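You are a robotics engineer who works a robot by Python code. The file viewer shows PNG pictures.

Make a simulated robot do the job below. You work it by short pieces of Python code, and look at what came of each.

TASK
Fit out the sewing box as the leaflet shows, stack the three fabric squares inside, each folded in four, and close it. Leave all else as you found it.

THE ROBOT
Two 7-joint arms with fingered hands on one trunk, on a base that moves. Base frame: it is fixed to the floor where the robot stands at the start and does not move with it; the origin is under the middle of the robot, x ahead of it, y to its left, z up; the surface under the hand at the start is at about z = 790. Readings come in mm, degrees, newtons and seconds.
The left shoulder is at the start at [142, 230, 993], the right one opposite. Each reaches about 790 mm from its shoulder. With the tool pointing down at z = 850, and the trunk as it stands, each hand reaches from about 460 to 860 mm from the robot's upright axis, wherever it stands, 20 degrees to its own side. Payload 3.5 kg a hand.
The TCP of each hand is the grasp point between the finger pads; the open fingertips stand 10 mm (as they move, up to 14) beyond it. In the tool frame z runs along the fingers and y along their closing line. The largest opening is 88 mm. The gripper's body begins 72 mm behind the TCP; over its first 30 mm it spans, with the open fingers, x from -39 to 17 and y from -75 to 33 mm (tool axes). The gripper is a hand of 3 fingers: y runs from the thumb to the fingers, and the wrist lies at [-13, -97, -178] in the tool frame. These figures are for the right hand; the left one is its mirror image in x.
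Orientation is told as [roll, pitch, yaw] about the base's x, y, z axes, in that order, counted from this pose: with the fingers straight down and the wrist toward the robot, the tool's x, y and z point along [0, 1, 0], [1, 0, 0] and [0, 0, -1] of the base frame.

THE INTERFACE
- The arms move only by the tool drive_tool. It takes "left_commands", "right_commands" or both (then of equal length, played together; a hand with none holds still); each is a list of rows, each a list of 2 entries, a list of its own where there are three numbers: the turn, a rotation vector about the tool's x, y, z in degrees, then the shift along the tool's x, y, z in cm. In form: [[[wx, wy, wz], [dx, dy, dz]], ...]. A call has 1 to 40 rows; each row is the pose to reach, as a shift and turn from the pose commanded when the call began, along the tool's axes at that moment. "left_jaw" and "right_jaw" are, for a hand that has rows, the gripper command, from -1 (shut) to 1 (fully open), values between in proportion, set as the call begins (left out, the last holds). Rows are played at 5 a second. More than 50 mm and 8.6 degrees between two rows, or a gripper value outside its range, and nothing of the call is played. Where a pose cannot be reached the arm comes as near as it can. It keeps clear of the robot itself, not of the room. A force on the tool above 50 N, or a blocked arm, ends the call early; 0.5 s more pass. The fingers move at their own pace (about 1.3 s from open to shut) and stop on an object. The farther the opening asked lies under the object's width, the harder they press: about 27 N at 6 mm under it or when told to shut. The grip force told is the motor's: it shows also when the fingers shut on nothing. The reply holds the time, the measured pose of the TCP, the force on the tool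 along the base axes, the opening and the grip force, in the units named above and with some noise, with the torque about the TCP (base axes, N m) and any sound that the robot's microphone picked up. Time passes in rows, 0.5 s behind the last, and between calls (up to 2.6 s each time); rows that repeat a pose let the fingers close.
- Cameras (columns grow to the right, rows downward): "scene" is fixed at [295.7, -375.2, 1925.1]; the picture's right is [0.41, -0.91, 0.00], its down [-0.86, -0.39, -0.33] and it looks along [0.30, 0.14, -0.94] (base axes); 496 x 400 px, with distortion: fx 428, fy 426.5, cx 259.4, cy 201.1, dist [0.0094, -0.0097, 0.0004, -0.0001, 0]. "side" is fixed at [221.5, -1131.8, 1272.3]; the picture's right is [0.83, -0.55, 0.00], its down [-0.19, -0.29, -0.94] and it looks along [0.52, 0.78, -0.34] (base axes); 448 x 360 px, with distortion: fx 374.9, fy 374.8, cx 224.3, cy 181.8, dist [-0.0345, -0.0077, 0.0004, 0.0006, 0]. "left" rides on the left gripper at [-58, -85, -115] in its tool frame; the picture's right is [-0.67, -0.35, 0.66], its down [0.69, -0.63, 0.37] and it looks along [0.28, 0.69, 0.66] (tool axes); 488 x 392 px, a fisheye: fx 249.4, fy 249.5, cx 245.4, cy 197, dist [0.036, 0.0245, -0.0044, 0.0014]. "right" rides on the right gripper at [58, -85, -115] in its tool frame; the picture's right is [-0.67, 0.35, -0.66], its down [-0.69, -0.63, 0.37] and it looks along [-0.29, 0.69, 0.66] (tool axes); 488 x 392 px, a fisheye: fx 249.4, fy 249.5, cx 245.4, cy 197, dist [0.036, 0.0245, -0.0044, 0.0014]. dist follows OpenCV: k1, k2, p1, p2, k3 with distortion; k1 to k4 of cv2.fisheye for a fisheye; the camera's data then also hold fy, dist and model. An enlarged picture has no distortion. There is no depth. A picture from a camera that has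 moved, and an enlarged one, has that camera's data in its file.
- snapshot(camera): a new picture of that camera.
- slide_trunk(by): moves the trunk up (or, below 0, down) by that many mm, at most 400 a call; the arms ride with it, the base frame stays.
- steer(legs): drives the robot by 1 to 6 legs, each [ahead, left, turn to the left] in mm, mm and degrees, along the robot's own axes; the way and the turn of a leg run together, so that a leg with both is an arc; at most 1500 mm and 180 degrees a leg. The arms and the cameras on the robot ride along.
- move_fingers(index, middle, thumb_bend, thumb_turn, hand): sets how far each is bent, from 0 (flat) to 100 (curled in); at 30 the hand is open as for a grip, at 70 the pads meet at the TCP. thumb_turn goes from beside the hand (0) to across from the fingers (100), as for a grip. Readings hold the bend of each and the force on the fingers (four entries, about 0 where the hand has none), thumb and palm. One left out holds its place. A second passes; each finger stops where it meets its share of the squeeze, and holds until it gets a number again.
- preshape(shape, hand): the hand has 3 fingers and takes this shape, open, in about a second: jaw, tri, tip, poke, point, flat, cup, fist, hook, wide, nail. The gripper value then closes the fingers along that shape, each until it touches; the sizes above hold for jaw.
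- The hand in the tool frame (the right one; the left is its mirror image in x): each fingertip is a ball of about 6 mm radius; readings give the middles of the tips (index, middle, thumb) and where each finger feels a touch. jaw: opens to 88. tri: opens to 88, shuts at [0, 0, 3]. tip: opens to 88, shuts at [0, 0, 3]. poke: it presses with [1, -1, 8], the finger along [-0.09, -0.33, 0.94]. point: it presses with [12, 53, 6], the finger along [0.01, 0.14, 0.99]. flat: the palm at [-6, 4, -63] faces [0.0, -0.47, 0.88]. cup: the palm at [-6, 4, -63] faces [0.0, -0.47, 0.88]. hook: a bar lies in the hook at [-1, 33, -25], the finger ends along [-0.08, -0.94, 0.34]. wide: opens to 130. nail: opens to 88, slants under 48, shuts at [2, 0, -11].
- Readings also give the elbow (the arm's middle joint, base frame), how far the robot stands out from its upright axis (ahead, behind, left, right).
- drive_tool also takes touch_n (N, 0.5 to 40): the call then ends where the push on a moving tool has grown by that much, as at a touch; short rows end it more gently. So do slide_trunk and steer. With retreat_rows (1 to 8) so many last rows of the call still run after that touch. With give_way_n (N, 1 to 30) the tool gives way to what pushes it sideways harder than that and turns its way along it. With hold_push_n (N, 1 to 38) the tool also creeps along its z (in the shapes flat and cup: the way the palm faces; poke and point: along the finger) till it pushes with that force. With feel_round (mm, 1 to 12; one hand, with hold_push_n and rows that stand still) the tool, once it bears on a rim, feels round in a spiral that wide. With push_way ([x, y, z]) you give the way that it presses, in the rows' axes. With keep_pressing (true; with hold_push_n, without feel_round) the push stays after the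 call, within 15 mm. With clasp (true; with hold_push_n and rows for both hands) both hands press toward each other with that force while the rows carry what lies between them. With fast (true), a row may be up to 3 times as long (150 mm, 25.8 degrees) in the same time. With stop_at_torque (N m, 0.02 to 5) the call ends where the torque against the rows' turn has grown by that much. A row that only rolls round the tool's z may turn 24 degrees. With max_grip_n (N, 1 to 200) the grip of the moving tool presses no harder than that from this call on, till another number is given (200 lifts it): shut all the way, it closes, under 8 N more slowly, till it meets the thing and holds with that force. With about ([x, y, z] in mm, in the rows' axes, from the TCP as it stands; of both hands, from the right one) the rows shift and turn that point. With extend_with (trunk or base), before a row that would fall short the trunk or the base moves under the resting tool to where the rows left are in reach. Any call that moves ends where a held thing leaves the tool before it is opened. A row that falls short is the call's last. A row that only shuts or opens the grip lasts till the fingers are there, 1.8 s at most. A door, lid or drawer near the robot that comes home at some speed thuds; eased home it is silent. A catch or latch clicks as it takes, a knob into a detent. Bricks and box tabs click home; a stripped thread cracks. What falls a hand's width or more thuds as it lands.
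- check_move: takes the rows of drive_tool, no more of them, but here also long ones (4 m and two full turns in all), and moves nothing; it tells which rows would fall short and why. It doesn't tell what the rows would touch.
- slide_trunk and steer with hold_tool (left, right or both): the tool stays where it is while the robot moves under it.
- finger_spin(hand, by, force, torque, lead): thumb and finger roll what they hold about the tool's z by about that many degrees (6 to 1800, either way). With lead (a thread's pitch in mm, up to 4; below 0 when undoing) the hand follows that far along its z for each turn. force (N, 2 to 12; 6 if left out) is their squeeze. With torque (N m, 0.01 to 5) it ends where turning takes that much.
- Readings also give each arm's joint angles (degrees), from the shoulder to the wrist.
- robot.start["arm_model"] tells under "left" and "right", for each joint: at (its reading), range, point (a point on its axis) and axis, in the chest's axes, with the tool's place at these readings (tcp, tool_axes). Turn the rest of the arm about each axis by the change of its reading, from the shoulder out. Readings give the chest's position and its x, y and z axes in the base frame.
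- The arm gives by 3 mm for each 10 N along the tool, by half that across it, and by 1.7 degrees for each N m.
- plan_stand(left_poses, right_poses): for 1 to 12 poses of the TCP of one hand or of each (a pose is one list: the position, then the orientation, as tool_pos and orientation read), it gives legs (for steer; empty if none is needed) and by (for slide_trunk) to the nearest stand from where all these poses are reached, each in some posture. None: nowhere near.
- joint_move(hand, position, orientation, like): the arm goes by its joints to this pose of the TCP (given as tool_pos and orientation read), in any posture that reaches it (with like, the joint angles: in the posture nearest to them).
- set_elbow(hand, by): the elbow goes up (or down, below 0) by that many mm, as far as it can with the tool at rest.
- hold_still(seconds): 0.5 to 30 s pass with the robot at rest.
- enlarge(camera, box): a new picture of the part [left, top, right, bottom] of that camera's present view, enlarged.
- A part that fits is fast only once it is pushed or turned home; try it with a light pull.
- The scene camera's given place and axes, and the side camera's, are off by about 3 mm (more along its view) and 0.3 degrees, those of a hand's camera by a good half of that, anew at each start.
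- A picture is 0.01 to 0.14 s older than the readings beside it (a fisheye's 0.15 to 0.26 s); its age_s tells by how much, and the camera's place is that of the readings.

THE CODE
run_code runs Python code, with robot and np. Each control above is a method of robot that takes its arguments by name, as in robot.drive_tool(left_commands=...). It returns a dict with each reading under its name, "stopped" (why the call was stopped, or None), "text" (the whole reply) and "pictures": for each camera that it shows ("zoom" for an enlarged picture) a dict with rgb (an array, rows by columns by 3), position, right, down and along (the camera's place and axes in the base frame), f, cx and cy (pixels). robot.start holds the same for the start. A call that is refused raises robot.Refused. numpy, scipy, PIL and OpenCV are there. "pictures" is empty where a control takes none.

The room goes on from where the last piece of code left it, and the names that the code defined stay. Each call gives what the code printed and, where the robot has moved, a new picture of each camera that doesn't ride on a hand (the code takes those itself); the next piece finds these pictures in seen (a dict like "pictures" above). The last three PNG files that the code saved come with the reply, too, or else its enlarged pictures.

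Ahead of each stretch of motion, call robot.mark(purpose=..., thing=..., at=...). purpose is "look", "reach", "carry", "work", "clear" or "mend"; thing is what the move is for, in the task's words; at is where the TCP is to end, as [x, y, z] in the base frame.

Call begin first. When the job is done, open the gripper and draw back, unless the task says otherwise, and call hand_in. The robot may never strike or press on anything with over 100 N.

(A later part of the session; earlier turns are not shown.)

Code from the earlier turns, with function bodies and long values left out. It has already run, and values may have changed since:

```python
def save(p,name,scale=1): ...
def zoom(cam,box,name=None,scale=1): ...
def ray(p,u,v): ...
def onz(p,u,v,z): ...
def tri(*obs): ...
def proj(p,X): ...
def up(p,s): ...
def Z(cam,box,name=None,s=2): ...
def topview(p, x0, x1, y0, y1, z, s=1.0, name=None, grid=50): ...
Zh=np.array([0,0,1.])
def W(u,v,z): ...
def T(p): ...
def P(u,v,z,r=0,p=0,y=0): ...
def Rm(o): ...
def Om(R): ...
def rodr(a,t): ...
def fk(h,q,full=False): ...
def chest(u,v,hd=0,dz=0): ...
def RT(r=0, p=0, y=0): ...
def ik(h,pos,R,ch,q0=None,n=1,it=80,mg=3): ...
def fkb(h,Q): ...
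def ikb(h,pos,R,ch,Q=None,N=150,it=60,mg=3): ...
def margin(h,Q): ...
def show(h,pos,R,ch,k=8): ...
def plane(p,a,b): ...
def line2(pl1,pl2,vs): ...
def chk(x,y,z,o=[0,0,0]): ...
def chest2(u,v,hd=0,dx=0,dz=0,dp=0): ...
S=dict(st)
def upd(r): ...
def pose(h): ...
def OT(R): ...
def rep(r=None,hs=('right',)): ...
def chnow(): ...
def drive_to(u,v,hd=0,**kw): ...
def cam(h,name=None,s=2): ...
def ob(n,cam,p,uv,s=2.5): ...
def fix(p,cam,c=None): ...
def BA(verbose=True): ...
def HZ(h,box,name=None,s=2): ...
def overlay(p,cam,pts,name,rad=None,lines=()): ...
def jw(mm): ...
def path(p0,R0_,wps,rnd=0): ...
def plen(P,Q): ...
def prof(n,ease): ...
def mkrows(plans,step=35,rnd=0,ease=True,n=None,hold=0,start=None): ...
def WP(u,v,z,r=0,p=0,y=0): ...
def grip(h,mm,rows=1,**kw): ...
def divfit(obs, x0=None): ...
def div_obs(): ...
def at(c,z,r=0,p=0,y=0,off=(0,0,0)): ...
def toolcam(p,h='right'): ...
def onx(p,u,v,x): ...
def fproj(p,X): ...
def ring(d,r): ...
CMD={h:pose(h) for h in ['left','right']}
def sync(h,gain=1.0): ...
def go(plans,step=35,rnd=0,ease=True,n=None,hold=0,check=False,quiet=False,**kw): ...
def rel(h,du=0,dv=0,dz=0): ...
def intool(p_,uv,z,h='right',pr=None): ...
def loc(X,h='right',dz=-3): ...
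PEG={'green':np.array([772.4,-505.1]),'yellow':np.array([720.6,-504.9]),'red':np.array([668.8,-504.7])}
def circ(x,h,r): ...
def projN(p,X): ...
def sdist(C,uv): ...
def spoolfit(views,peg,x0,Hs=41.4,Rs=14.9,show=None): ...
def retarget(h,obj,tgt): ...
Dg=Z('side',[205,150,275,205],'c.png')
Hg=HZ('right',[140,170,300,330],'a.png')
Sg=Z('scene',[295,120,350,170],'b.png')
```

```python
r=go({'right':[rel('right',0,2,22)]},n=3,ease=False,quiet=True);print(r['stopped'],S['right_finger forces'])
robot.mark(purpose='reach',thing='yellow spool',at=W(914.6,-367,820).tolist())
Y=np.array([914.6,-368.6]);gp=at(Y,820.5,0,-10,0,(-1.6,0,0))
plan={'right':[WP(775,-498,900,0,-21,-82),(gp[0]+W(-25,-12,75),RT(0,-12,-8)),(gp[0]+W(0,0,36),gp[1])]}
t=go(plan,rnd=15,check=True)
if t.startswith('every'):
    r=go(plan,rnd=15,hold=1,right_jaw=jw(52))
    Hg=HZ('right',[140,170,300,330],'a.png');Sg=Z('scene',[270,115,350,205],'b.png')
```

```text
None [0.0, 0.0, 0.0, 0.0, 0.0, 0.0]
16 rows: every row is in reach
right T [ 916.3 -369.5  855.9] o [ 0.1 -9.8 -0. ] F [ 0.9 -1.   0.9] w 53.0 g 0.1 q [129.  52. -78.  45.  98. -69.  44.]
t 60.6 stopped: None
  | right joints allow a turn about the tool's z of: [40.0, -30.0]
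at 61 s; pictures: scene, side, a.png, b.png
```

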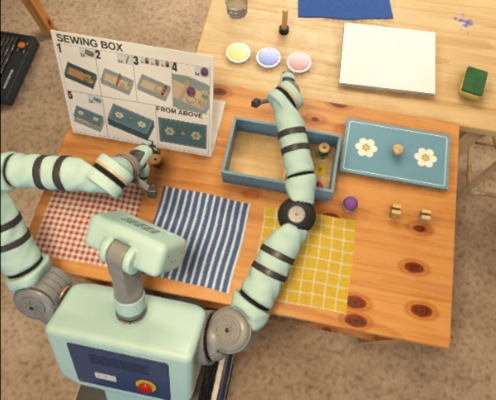

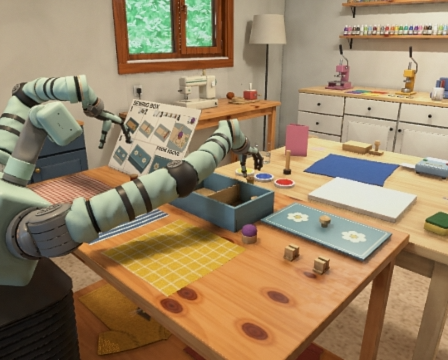

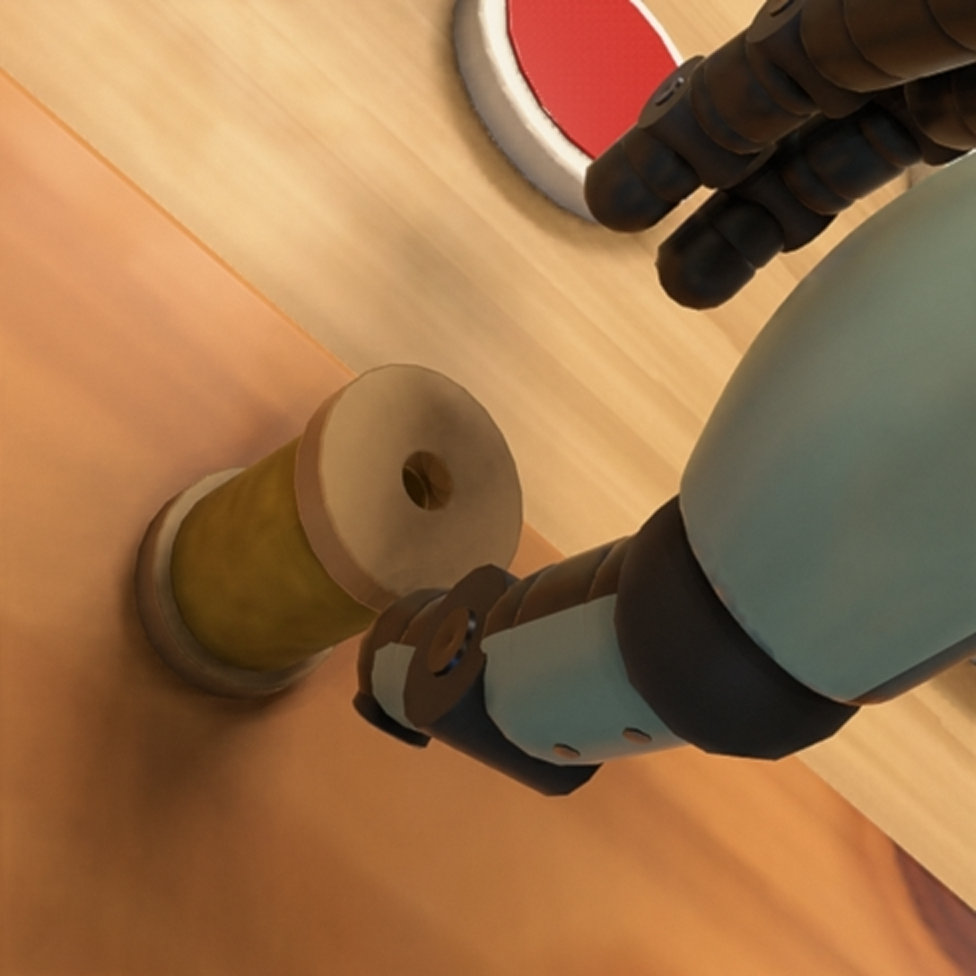

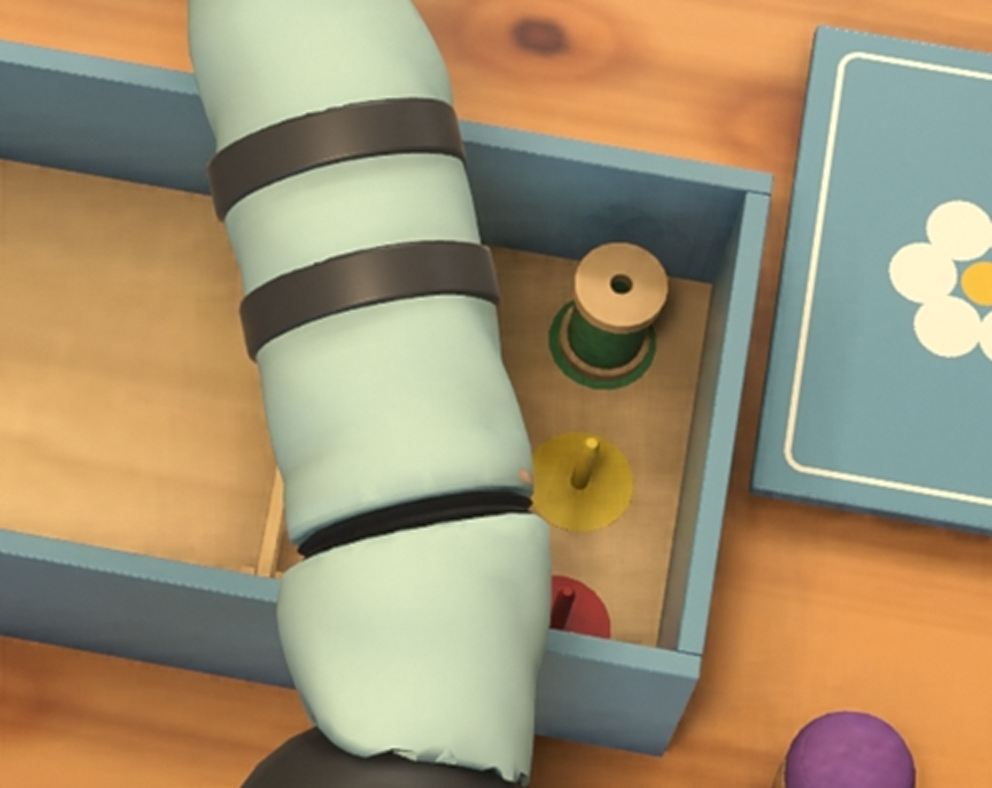

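```python
fs=fix(Sg,'scene');print('ytip',T(onz(fs,592,443,827.4)),'rtip',T(onz(fs,568,593,827.4)),'green',T(onz(fs,621,284,839)))
PEG['yellow']=T(onz(fs,592,443,827.4))[:2];PEG['red']=PEG['yellow']+[-51.8,0.1]
X=intool(Hg,(428,481),832.2);print(T(X),T(onz(fix(Hg,'right'),428,481,832.2)),T(CMD['right'][0]))
Y2=(T(X)[:2]+Y)/2
gp=at(Y2,820.5,0,-10,0,(-1.6,0,0))
r=go({'right':[gp]},n=5,hold=1)
Hg=HZ('right',[150,170,310,330],'a.png')
```

```text
ytip [ 721.  -506.9  827.4] rtip [ 668.1 -506.7  827.4] green [ 772.9 -507.5  839. ]
[ 913.4 -368.1  832.2] [ 914.2 -369.   832.2] [ 915.  -367.6  856.4]
right T [ 915.5 -367.8  820.8] o [ 0.1 -9.8 -0.2] F [-0.1  0.6  0.4] w 53.0 g 0.1 q [127.  54. -82.  51.  96. -64.  48.]
t 62.1 stopped: None
  | right joints allow a turn about the tool's z of: [50.0, -30.0]
at 62 s; pictures: scene, side, a.png
```

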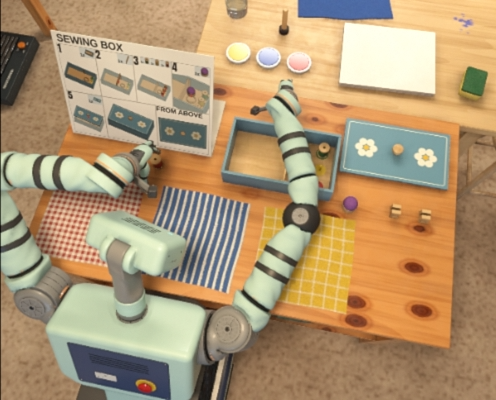

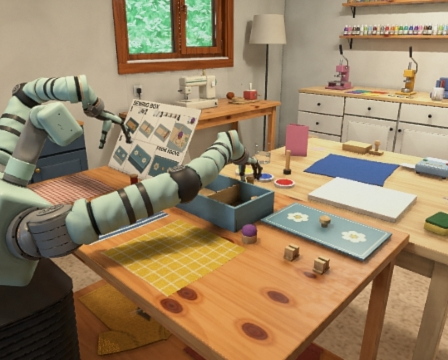

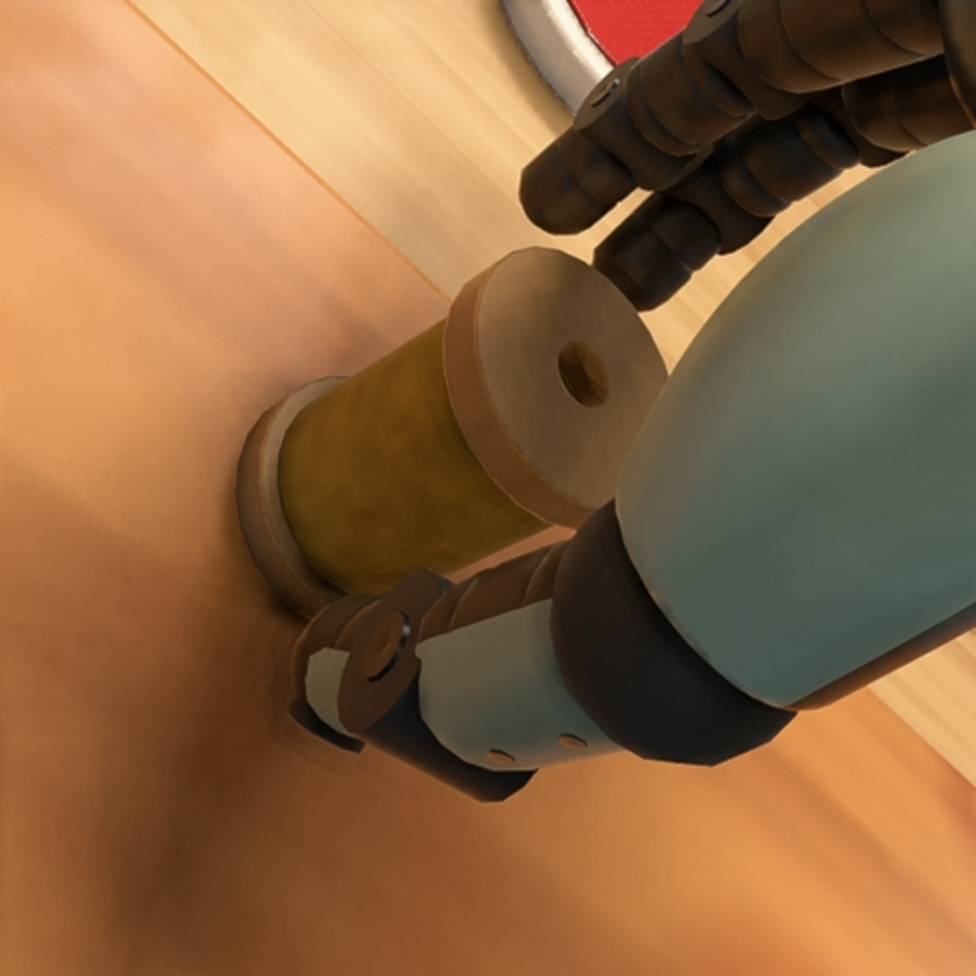

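```python
X=intool(Hg,(583,374),832.2);l=loc(X);print(l)
d=np.array([-1.3,-1.0,0])-l;d[2]=0;sh=-d if abs(d[0])>0.7 else np.zeros(3);print(sh)
tgt=(CMD['right'][0]+CMD['right'][1]@sh,CMD['right'][1])
r=go({'right':[tgt]},n=1,hold=6,right_jaw=-1,max_grip_n=10);print(S['right_fingertips'],S['right_finger forces'])
Hg=HZ('right',[150,170,310,330],'a.png')
ft=S['right_fingertips']
if S['right_finger_force']>6 and abs(ft[0][1]-ft[1][1])<4:
    robot.mark(purpose='carry',thing='yellow spool',at=W(721,-507,828).tolist())
    hv=at(PEG['yellow'],874,0,-10,0,(-1.2,0,0))
    plan={'right':[rel('right',-5,0,35),WP(860,-400,908,0,-10,0),(hv[0]+Zh*36,hv[1]),hv]}
    t=go(plan,rnd=15,check=True)
    if t.startswith('every'):
        r=go(plan,rnd=15,hold=1);print(S['right_fingertips'],S['right_finger forces'])
        Hg=HZ('right',[140,170,300,330],'a.png');Dg=Z('side',[205,150,275,205],'b.png');Lz=cam('left','c.png')
```

```text
[-1.9 -1.5  2.8]
[0. 0. 0.]
right T [ 915.6 -367.9  820.7] o [ 0.1 -9.8 -0.2] F [-0.1 -0.6 -0.4] w 21.9 g 6.7 q [127.  54. -82.  51.  96. -64.  48.]
t 64.7 stopped: None
  | right joints allow a turn about the tool's z of: [50.0, -30.0]
[[5.1, 15.2, 2.9], [-9.8, 13.5, 3.8], [0.4, -21.5, 2.0]] [4.1, 3.6, 0.1, 0.0, 7.0, 0.0]
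11 rows: every row is in reach
right T [ 721.7 -505.6  874.2] o [ 0.1 -9.8 -0.2] F [ 0.1 -0.4 -0.3] w 19.1 g 7.0 q [127. 101. -78. 102. 104. -73.  55.]
t 68.0 stopped: None
  | right joints allow a turn about the tool's z of: [90.0, -90.0]
[[5.1, 15.2, 2.9], [-9.0, 14.0, 3.2], [0.5, -21.0, 2.7]] [4.0, 4.3, 0.0, 0.1, 6.9, 0.0]
at 68 s; pictures: scene, side, a.png, b.png, c.png
```

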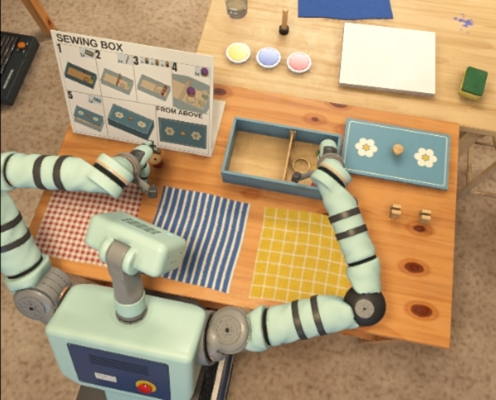

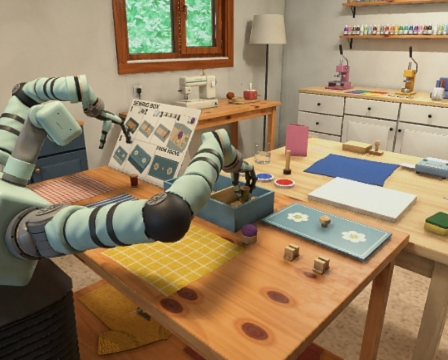

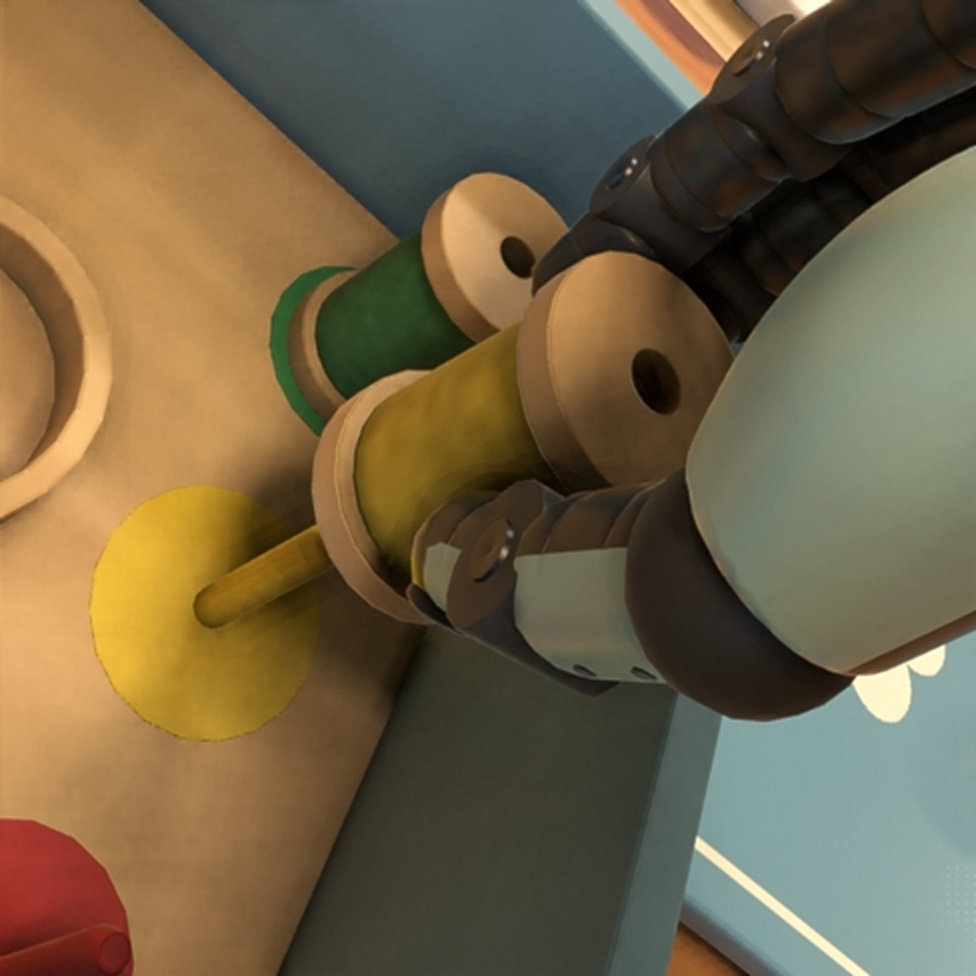

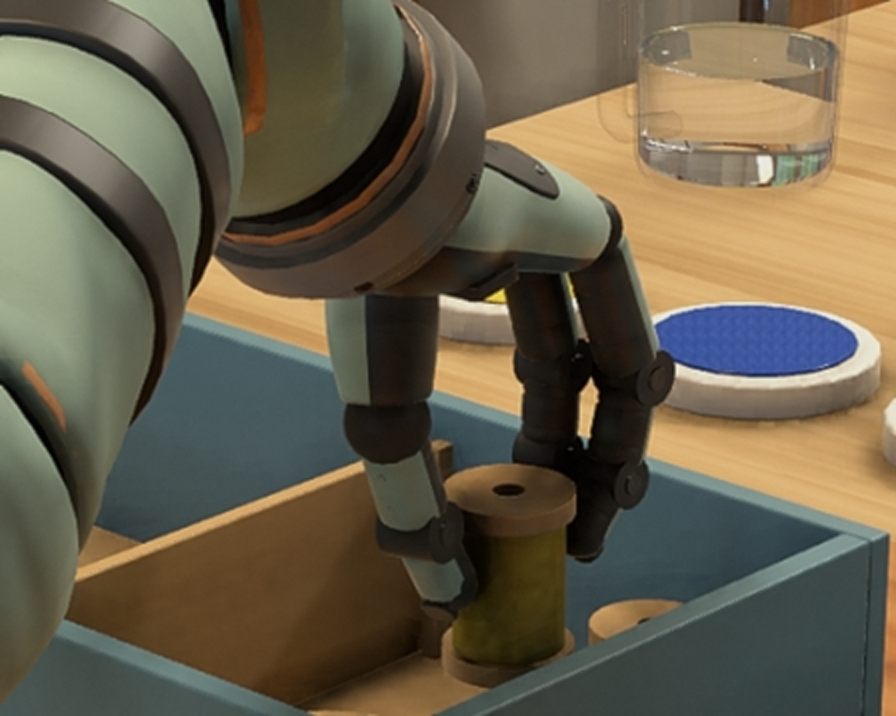

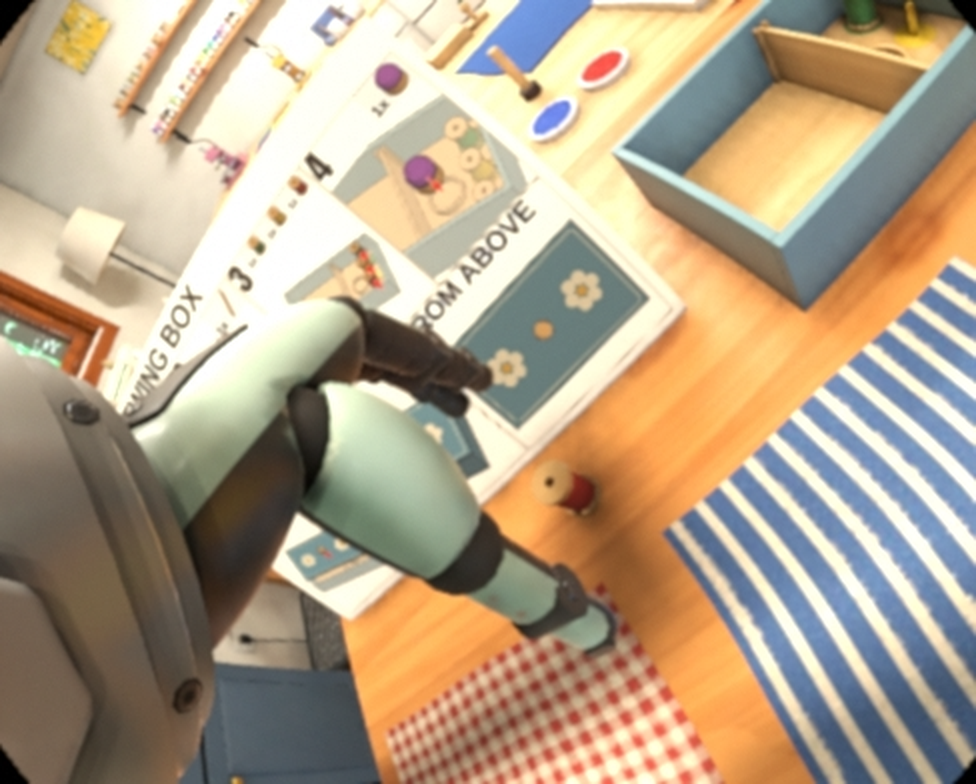

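```python
x=spoolfit([(fix(Hg,'right'),dict(hole=(656,381),top=[(555,290),(548,345),(565,420),(598,475),(620,252),(700,295)],topl=[(517,345),(530,420),(560,480)],bot=[(312,490),(325,550),(360,597),(405,622)],botu=[(336,470),(345,530),(380,580),(410,371)],base=(213,606)),3),
 (fix(Dg,'side'),dict(hole=(509,490),top=[(510,464),(576,492)],bot=[(470,683),(442,660)],botu=[(574,640)]),2.5)],PEG['yellow'],[721,-507,845,0,0],Hs=41.7)
print(T(onz(fix(Hg,'right'),116,950,827.4)),T(onz(fix(Hg,'right'),517,257,839)))
```

```text
spool bottom [ 721.5 -507.4  845.7] tilt [ 0.5 -2.1] peg [ 722.6 -507.2] offset [-1.1 -0.2] dims [41.8 14.9] cam [-0.5  0.  -0.3 -0.   0.   0. ] rms 0.48
[ 671.5 -507.4  827.4] [ 775.1 -508.1  839. ]
at 68 s; pictures: none, as the robot has not moved
```

```python
def insert(x,z1,tilt=(0,0),dv=0,tn=3):
    t1=retarget('right',[*x[:5],0],[x[5],x[6]+dv,833,*tilt,0])
    a=mkrows({'right':[t1]},n=3,ease=False,start=CMD)['right_commands']
    n=int(np.ceil((833-z1)/4));rows=list(a)
    for k in range(1,n+1):
        tk=(t1[0]-Zh*(833-z1)*k/n,t1[1]);rows+=mkrows({'right':[tk]},n=1,start=CMD)['right_commands']
    r=upd(robot.drive_tool(right_commands=rows,touch_n=tn));CMD['right']=tk;sync('right',1.0 if r['stopped'] else .25);rep(r);return r
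r=insert(x,795)
Hg=HZ('right',[140,170,300,330],'a.png')
```

```text
right T [ 722.6 -505.2  826.1] o [-0.6 -7.9 -0.1] F [0.3 0.  0.6] w 20.1 g 8.1 q [122. 101. -80. 105.  98. -67.  56.]
t 71.4 stopped: stopped in row 13 (right hand): the force on the tool changed by as much as was asked; the commanded pose now lies on the row's line, as far along as the tool got
  | right joints allow a turn about the tool's z of: [90.0, -100.0]
  | stopped in row 13 (right hand): the force on the tool changed by as much as was asked; the commanded pose now lies on the row's line, as far along as the tool got
at 71 s; pictures: scene, side, a.png
```

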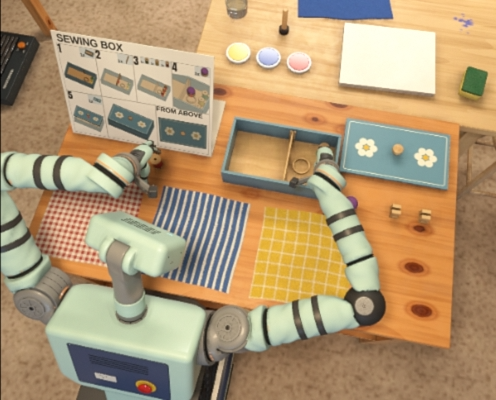

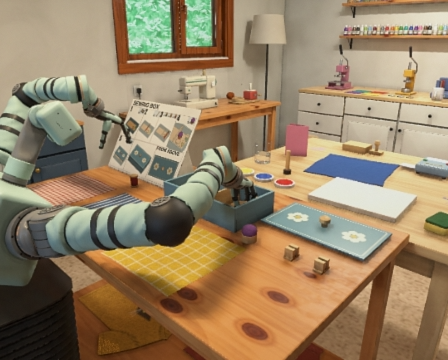

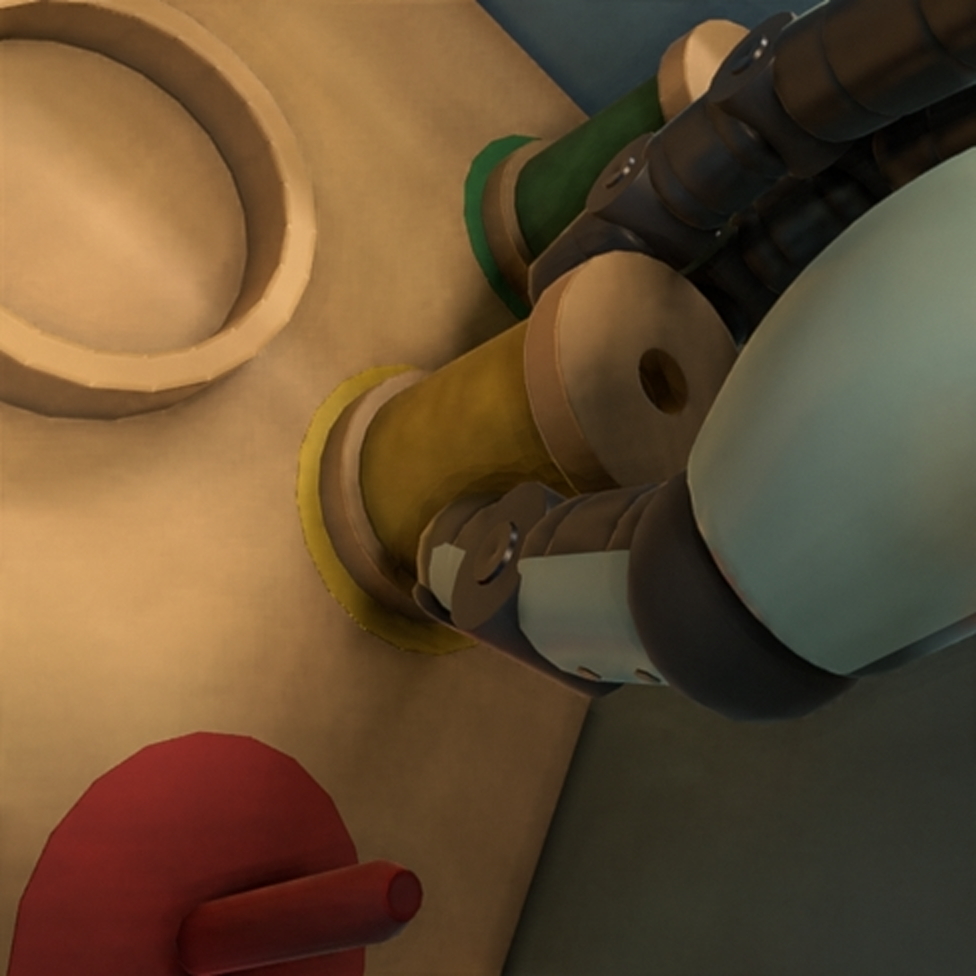

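```python
print('red peg',T(onz(fix(Hg,'right'),403,895,827.4)))
robot.mark(purpose='clear',thing='yellow spool',at=W(722,-505,885).tolist())
r=grip('right',33)
r=go({'right':[rel('right',-1,0,26)]},n=3,ease=False,quiet=True);print(r['stopped'],S['right_finger forces'])
robot.mark(purpose='reach',thing='red spool',at=W(652,-46,820).tolist())
RS=np.array([651.7,-46.5]);gp=at(RS,819.5,0,9,60,(-1.6,0,0));sync('left')
plan={'right':[WP(718,-500,903,0,-6,2),(gp[0]+W(0,-60,80),RT(0,7,55)),(gp[0]+Zh*36,gp[1])],'left':[WP(560,130,975)]}
t=go(plan,rnd=18,step=38,check=True)
if t.startswith('every'):
    r=go(plan,rnd=18,step=38,hold=1,right_jaw=jw(52))
    Hg=HZ('right',[140,170,300,330],'a.png');Sg=Z('scene',[270,115,350,205],'b.png')
```

```text
red peg [ 668.6 -508.1  827.4]
right T [ 722.4 -505.6  826. ] o [-0.6 -8.  -0.2] F [-1.7 -0.3 -0.1] w 31.0 g 0.0 q [122. 101. -80. 105.  98. -67.  56.]
t 72.7 stopped: None
  | right joints allow a turn about the tool's z of: [90.0, -100.0]
[[5.1, 22.5, 2.8], [-9.8, 21.3, 2.9], [-0.3, -24.8, 2.4]] [0.0, 1.7, 0.0, 0.0, 0.0, 0.0]
None [0.1, 0.1, 0.1, 0.1, 0.0, 0.0]
16 rows: every row is in reach
right T [648.7 -44.8 854.1] o [ 0.   9.1 59.9] F [-0.7 -0.3  0.1] w 52.9 g 0.1 q [137.  37. -73.  80. 126. -88.  41.]
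left T [558.9 129.2 975.7] o [-0.1  0.2  0.1] F [ 0.5  0.1 -0.2] w 87.7 g 0.1 q [ 150.   99.  -68.  119.  143. -122.   98.]
t 78.2 stopped: None
  | left joints allow a turn about the tool's z of: [60.0, -40.0]
  | right joints allow a turn about the tool's z of: [80.0, -60.0]
at 78 s; pictures: scene, side, a.png, b.png
```

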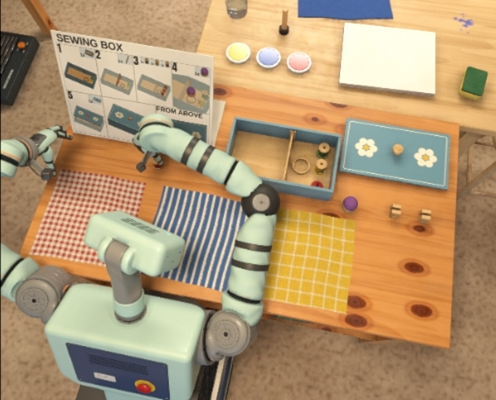

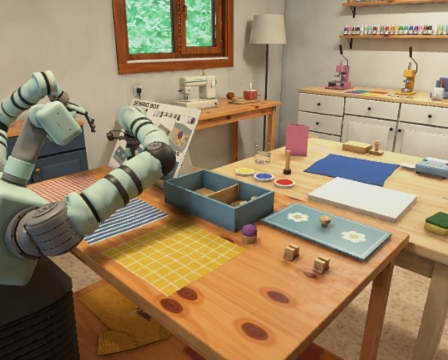

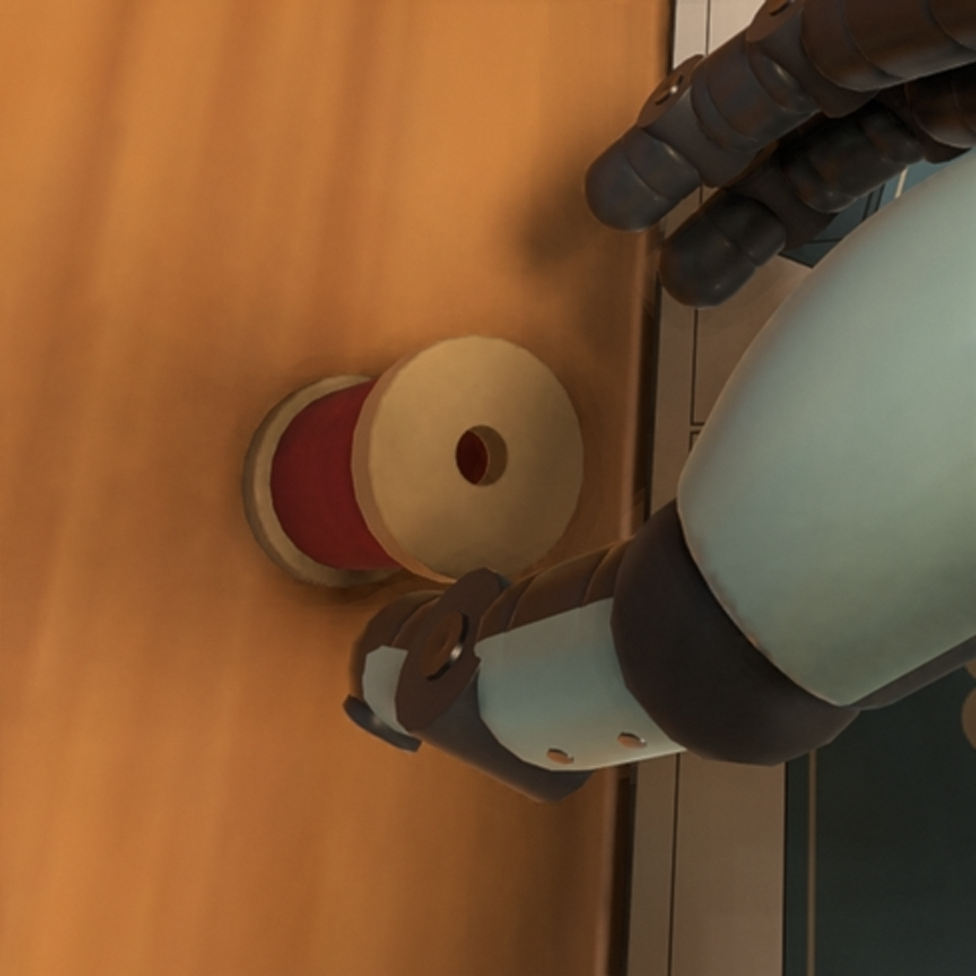

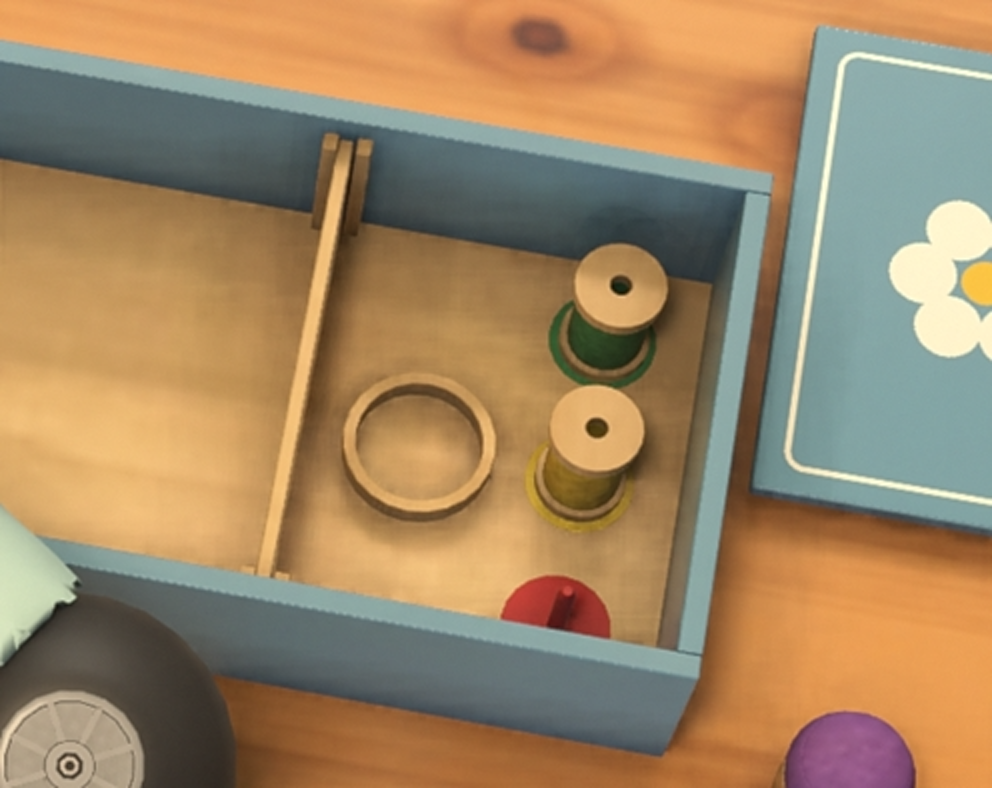

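```python
fs=fix(Sg,'scene');PEG['red']=np.array([668.4,-507.2]);print('ring',T(onz(fs,419,443,806)),[T(onz(fs,*uv,806)) for uv in [(343,440),(355,440),(484,446),(496,446)]],'red',T(onz(fs,568,593,827.4)))
X=intool(Hg,(482,455),832.2);print(T(X),T(onz(fix(Hg,'right'),482,455,832.2)),T(CMD['right'][0]))
gp=at(T(X)*.6+np.r_[RS,0]*.4,820,0,9,60,(-1.6,0,0))
r=go({'right':[gp]},n=5,hold=1)
Hg=HZ('right',[150,170,310,330],'a.png')
```

```text
ring [ 720.6 -452.7  806. ] [array([ 717. , -428.1,  806. ]), array([ 717.7, -432. ,  806. ]), array([ 723.5, -473.8,  806. ]), array([ 724.2, -477.7,  806. ])] red [ 668.1 -506.7  827.4]
[652.9 -49.8 832.2] [653.7 -48.  832.2] [649.9 -45.5 855.1]
right T [651.2 -47.2 819.7] o [ 0.   9.2 59.9] F [-0.4  0.6  0.1] w 52.9 g 0.1 q [133.  38. -74.  84. 121. -84.  41.]
t 79.5 stopped: None
  | right joints allow a turn about the tool's z of: [90.0, -70.0]
at 79 s; pictures: scene, side, a.png
```

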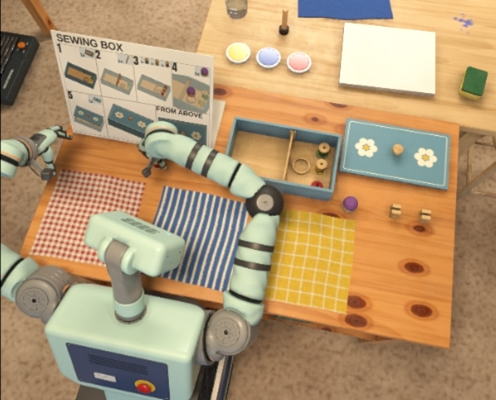

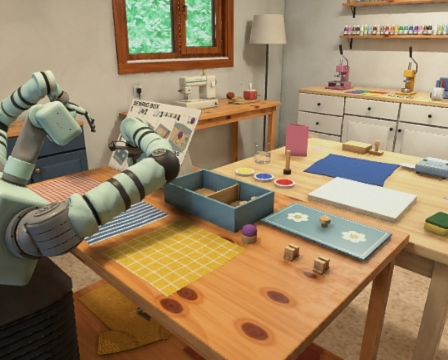

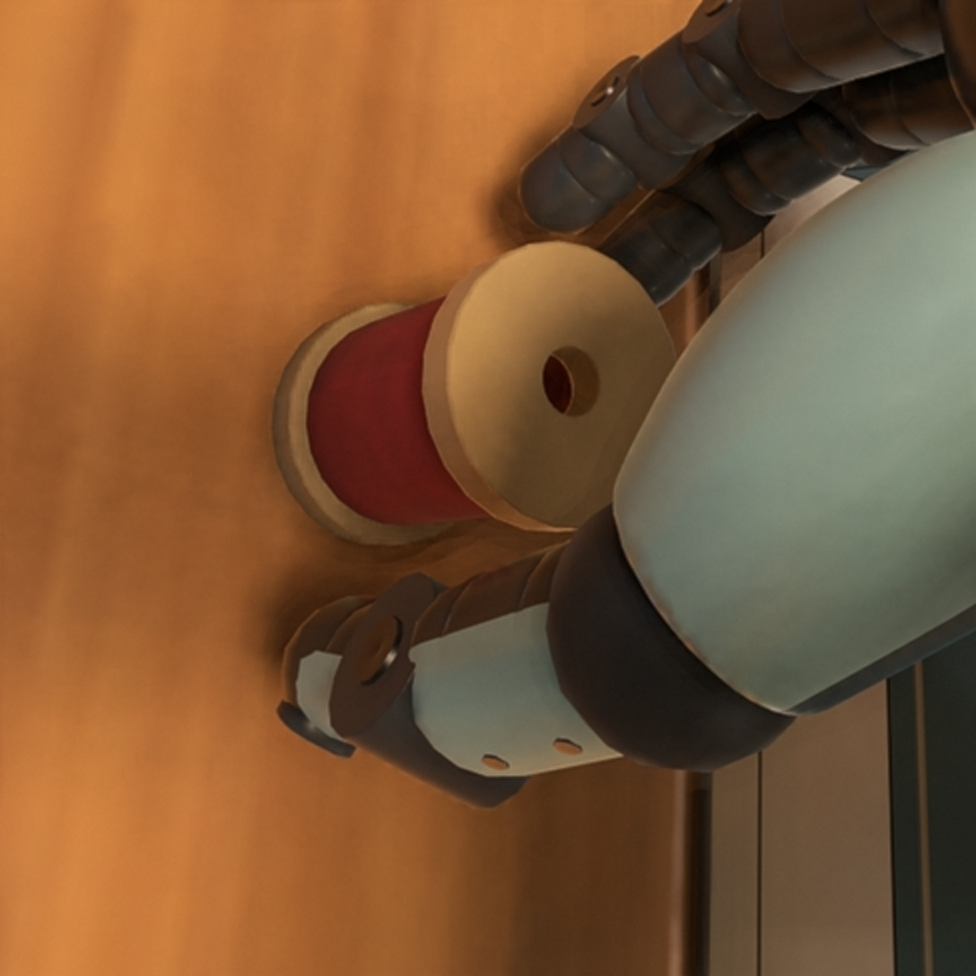

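```python
X=intool(Hg,(571,381),832.2);l=loc(X);print(l)
d=np.array([-1.3,-1.0,0])-l;d[2]=0;sh=-d if abs(d[0])>0.7 else np.zeros(3);print(sh)
tgt=(CMD['right'][0]+CMD['right'][1]@sh,CMD['right'][1])
r=go({'right':[tgt]},n=1,hold=6,right_jaw=-1,max_grip_n=10);print(S['right_fingertips'],S['right_finger forces'])
Hg=HZ('right',[150,170,310,330],'a.png')
ft=S['right_fingertips']
if S['right_finger_force']>5 and abs(ft[0][1]-ft[1][1])<4:
    robot.mark(purpose='carry',thing='red spool',at=W(668,-507,828).tolist())
    hv=at(PEG['red']+[0,2],874,0,9,90,(-1.2,0,0))
    plan={'right':[rel('right',-2,-5,45),WP(655,-150,910,0,9,66),(hv[0]+Zh*36,hv[1]),hv]}
    t=go(plan,rnd=15,check=True)
    if t.startswith('every'):
        r=go(plan,rnd=15,hold=1);print(S['right_fingertips'],S['right_finger forces'])
        Hg=HZ('right',[140,170,300,330],'a.png');Dg=Z('side',[205,150,275,205],'b.png');Sg=Z('scene',[290,150,345,200],'c.png')
```

```text
[-0.7  1.2  2.9]
[0. 0. 0.]
right T [651.1 -47.2 819.9] o [ 0.   9.2 59.9] F [-0.2  0.3  0. ] w 19.6 g 9.4 q [133.  38. -74.  83. 121. -84.  41.]
t 82.2 stopped: None
  | right joints allow a turn about the tool's z of: [90.0, -70.0]
[[4.8, 15.6, 2.9], [-9.0, 13.0, 2.3], [0.4, -19.2, 3.3]] [6.6, 2.5, 0.1, 0.0, 9.0, 0.0]
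17 rows: right hand would fall short: row 13, 14, 15, 16, 17 (row 13: joint 5 at its end (1 is at the shoulder); short by 10.0 mm and 1.0 degrees; another posture of the arm reaches the last pose; with extend_with the robot looks for a place from which the rows are in reach)
right fingertips at the last pose, as now bent (base frame): [[758.0, -326.0, 867.0], [772.0, -325.0, 868.0], [771.0, -359.0, 873.0]]
at 82 s; pictures: scene, side, a.png
```

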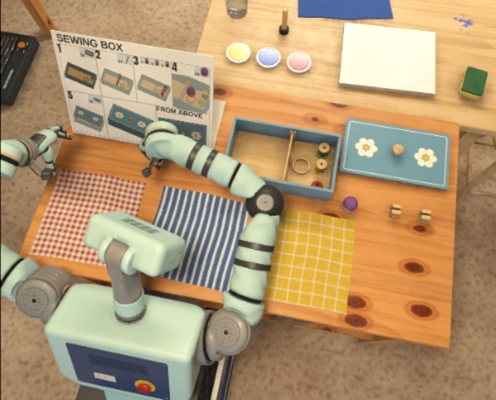

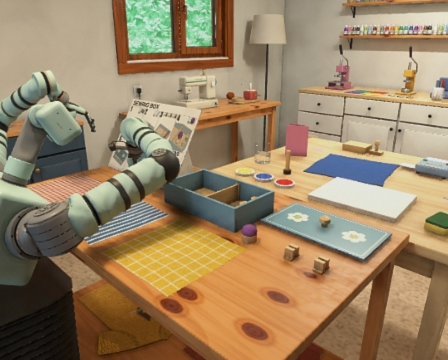

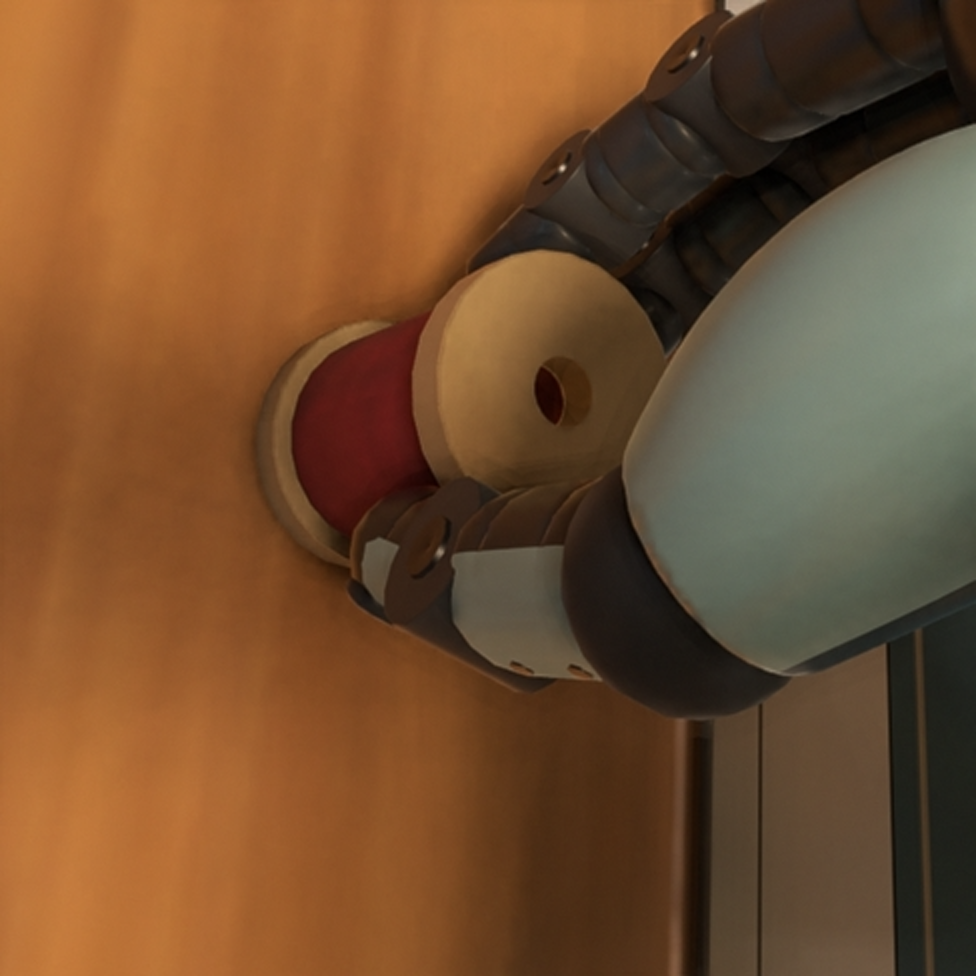

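```python
def fam(h,pos,R,ch,N=400):
    en,Q,el=ikb(h,pos,R,ch,N=N);ok=(en<1)&(Q[:,5]<0)&(Q[:,2]<20)&(Q[:,0]>30)&(Q[:,4]>0)
    Q=Q[ok];el=el[ok];o=np.argsort(el[:,2])
    for i in o[::max(1,len(o)//5)]:print('   ',Q[i].round(),'m',margin(h,Q[i]).round(),T(el[i]).round())
    if not len(o):print('    none')
chL=chnow();chM=(np.array([162.5,-98.2,977.9]),np.array([[0.905,0.2075,-0.3713],[-0.2232,0.9748,0.0009],[0.3621,0.0821,0.9285]]).T)
for nm,c in [('low',chL),('mid',chM)]:
    for y in [90,75]:
        for z in [905,830]:
            print(nm,y,z);fam('right',W(668,-507,z),RT(0,9,y),c)
for y in [85,80,75]:
    hv=at(PEG['red']+[0,2],874,0,9,y,(-1.2,0,0))
    go({'right':[rel('right',-2,-5,45),WP(655,-150,903,0,9,62),(hv[0]+Zh*29,hv[1]),hv,(hv[0]-Zh*45,hv[1])]},rnd=15,check=True)
```

```text
low 90 905
    none
low 90 830
    none
low 75 905
    none
low 75 830
    [  84.   68.   -2.   76.  161. -160.   22.] m 3.0 [ 442. -586.  837.]
    [  86.   77.  -16.   76.  154. -137.    2.] m 10.0 [ 421. -606.  868.]
    [  91.   83.  -28.   76.  154. -127.   -7.] m 10.0 [ 408. -614.  892.]
    [ 101.   89.  -47.   77.  156. -116.  -16.] m 8.0 [ 396. -618.  924.]
    [ 128.   93.  -86.   78.  161. -103.  -28.] m 3.0 [ 383. -614.  969.]
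    [ 128.   93.  -86.   78.  161. -103.  -28.] m 3.0 [ 383. -614.  969.]
mid 90 905
    [  86.   60.  -15.   57.  158. -161.   -1.] m 3.0 [ 429. -556.  959.]
    [  87.   63.  -20.   57.  156. -153.   -8.] m 8.0 [ 425. -561.  966.]
    [  94.   70.  -41.   57.  157. -134.  -25.] m 7.0 [ 410. -576.  998.]
    [ 100.   74.  -57.   58.  160. -125.  -33.] m 4.0 [ 403. -580. 1021.]
    [ 101.   74.  -60.   58.  161. -124.  -34.] m 3.0 [ 402. -580. 1024.]
    [ 101.   74.  -60.   58.  161. -124.  -34.] m 3.0 [ 402. -580. 1024.]
mid 90 830
    [  75.   53.   -1.   62.  146. -161.   -5.] m 3.0 [ 424. -546.  895.]
    [  75.   57.  -10.   62.  143. -147.  -16.] m 17.0 [ 417. -560.  909.]
    [  81.   68.  -35.   62.  146. -124.  -32.] m 18.0 [ 402. -585.  952.]
    [  90.   74.  -55.   63.  152. -112.  -42.] m 12.0 [ 396. -591.  987.]
    [ 104.   77.  -81.   63.  161. -102.  -52.] m 3.0 [ 394. -588. 1025.]
mid 75 905
    [  81.   57.   -2.   64.  148. -161.   13.] m 3.0 [ 427. -554.  933.]
    [  84.   67.  -20.   64.  145. -137.   -6.] m 19.0 [ 408. -579.  962.]
    [  88.   73.  -35.   64.  147. -125.  -15.] m 17.0 [ 397. -590.  987.]
    [  93.   76.  -47.   65.  150. -117.  -20.] m 14.0 [ 390. -594. 1007.]
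    [ 114.   81.  -85.   65.  161. -101.  -35.] m 3.0 [ 378. -592. 1061.]
    [ 114.   81.  -85.   65.  161. -101.  -35.] m 3.0 [ 378. -592. 1061.]
mid 75 830
    [  71.   48.    9.   68.  136. -161.    8.] m 3.0 [ 421. -538.  871.]
    [  71.   58.   -6.   68.  133. -137.   -8.] m 27.0 [ 403. -570.  897.]
    [  76.   71.  -31.   69.  139. -114.  -23.] m 25.0 [ 386. -598.  947.]
    [ 90.  79. -60.  69. 148. -98. -34.] m 16.0 [ 378. -605.  997.]
    [112.  82. -96.  70. 160. -86. -47.] m 4.0 [ 377. -596. 1049.]
    [ 114.   81. -100.   70.  161.  -85.  -48.] m 3.0 [ 378. -594. 1054.]
18 rows: right hand would fall short: row 14, 15, 16 (row 14: joint 5 at its end (1 is at the shoulder); short by 14.0 mm and 1.0 degrees; another posture of the arm reaches the last pose; with extend_with the robot looks for a place from which the rows are in reach)
right fingertips at the last pose, as now bent (base frame): [[759.0, -325.0, 822.0], [773.0, -325.0, 823.0], [769.0, -359.0, 828.0]]
18 rows: right hand would fall short: row 15 (row 15: joint 5 at its end (1 is at the shoulder); short by 22.0 mm and 1.0 degrees; another posture of the arm reaches the last pose; with extend_with the robot looks for a place from which the rows are in reach)
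right fingertips at the last pose, as now bent (base frame): [[760.0, -324.0, 822.0], [774.0, -325.0, 823.0], [767.0, -360.0, 828.0]]
18 rows: every row is in reach
at 82 s; pictures: scene, side
```

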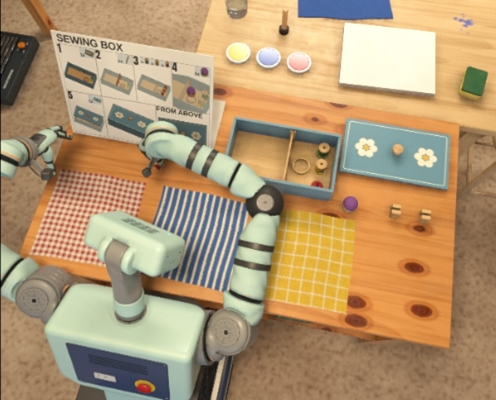

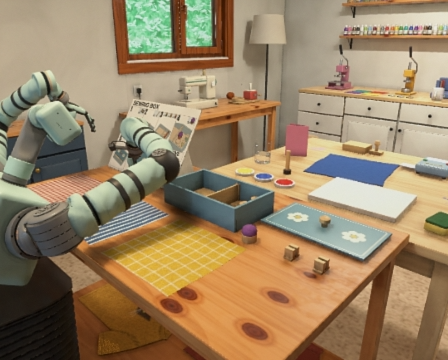

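```python
robot.mark(purpose='carry',thing='red spool',at=W(668,-507,828).tolist())
r=upd(robot.slide_trunk(by=88));sync('left');sync('right');rep(r,('left','right'));print(S['chest position'],S['chest axes'],S['right_fingertips'])
for y in [88,82,76]:
    hv=at(PEG['red']+[0,2],874,0,9,y,(-1.2,0,0))
    plan={'right':[(hv[0]+Zh*34,hv[1]),hv]}
    t=go({'right':plan['right']+[(hv[0]-Zh*45,hv[1])]},rnd=15,check=True)
    if t.startswith('every'):
        r=go(plan,rnd=15,hold=1);print(S['right_fingertips'],S['right_finger forces'])
        Hg=HZ('right',[140,170,300,330],'a.png');Dg=Z('side',[205,150,275,205],'b.png');Sg=Z('scene',[290,150,345,200],'c.png');break
```

```text
left T [ 561.4  130.3 1063.1] o [-0.2  0.1  0.1] F [ 0.4  0.  -0.3] w 87.7 g 0.1 q [ 121.   93.  -57.  116.  131. -113.   90.]
right T [653.  -47.8 905.1] o [-0.1  9.2 60.2] F [-0.1  0.2  0.2] w 20.4 g 10.1 q [114.  28. -63.  70. 114. -89.  33.]
t 83.8 stopped: None
[156.3, -97.4, 994.8] [[0.9136, 0.2087, -0.349], [-0.2231, 0.9748, -0.0014], [0.3399, 0.0791, 0.9371]] [[5.3, 16.0, 4.2], [-10.3, 14.3, 2.0], [0.5, -19.3, 1.8]]
17 rows: every row is in reach
right T [ 664.  -505.5  874.7] o [ 0.1  8.9 87.8] F [0.5 0.7 0.3] w 20.2 g 10.3 q [  86.   72.  -44.   63.  151. -121.  -32.]
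t 88.0 stopped: None
  | right joints allow a turn about the tool's z of: [160.0, -20.0]
[[4.2, 14.7, 3.6], [-9.4, 14.2, 3.3], [0.2, -19.9, 2.5]] [7.2, 3.7, 0.0, 0.1, 9.5, 0.0]
at 88 s; pictures: scene, side, a.png, b.png, c.png
```

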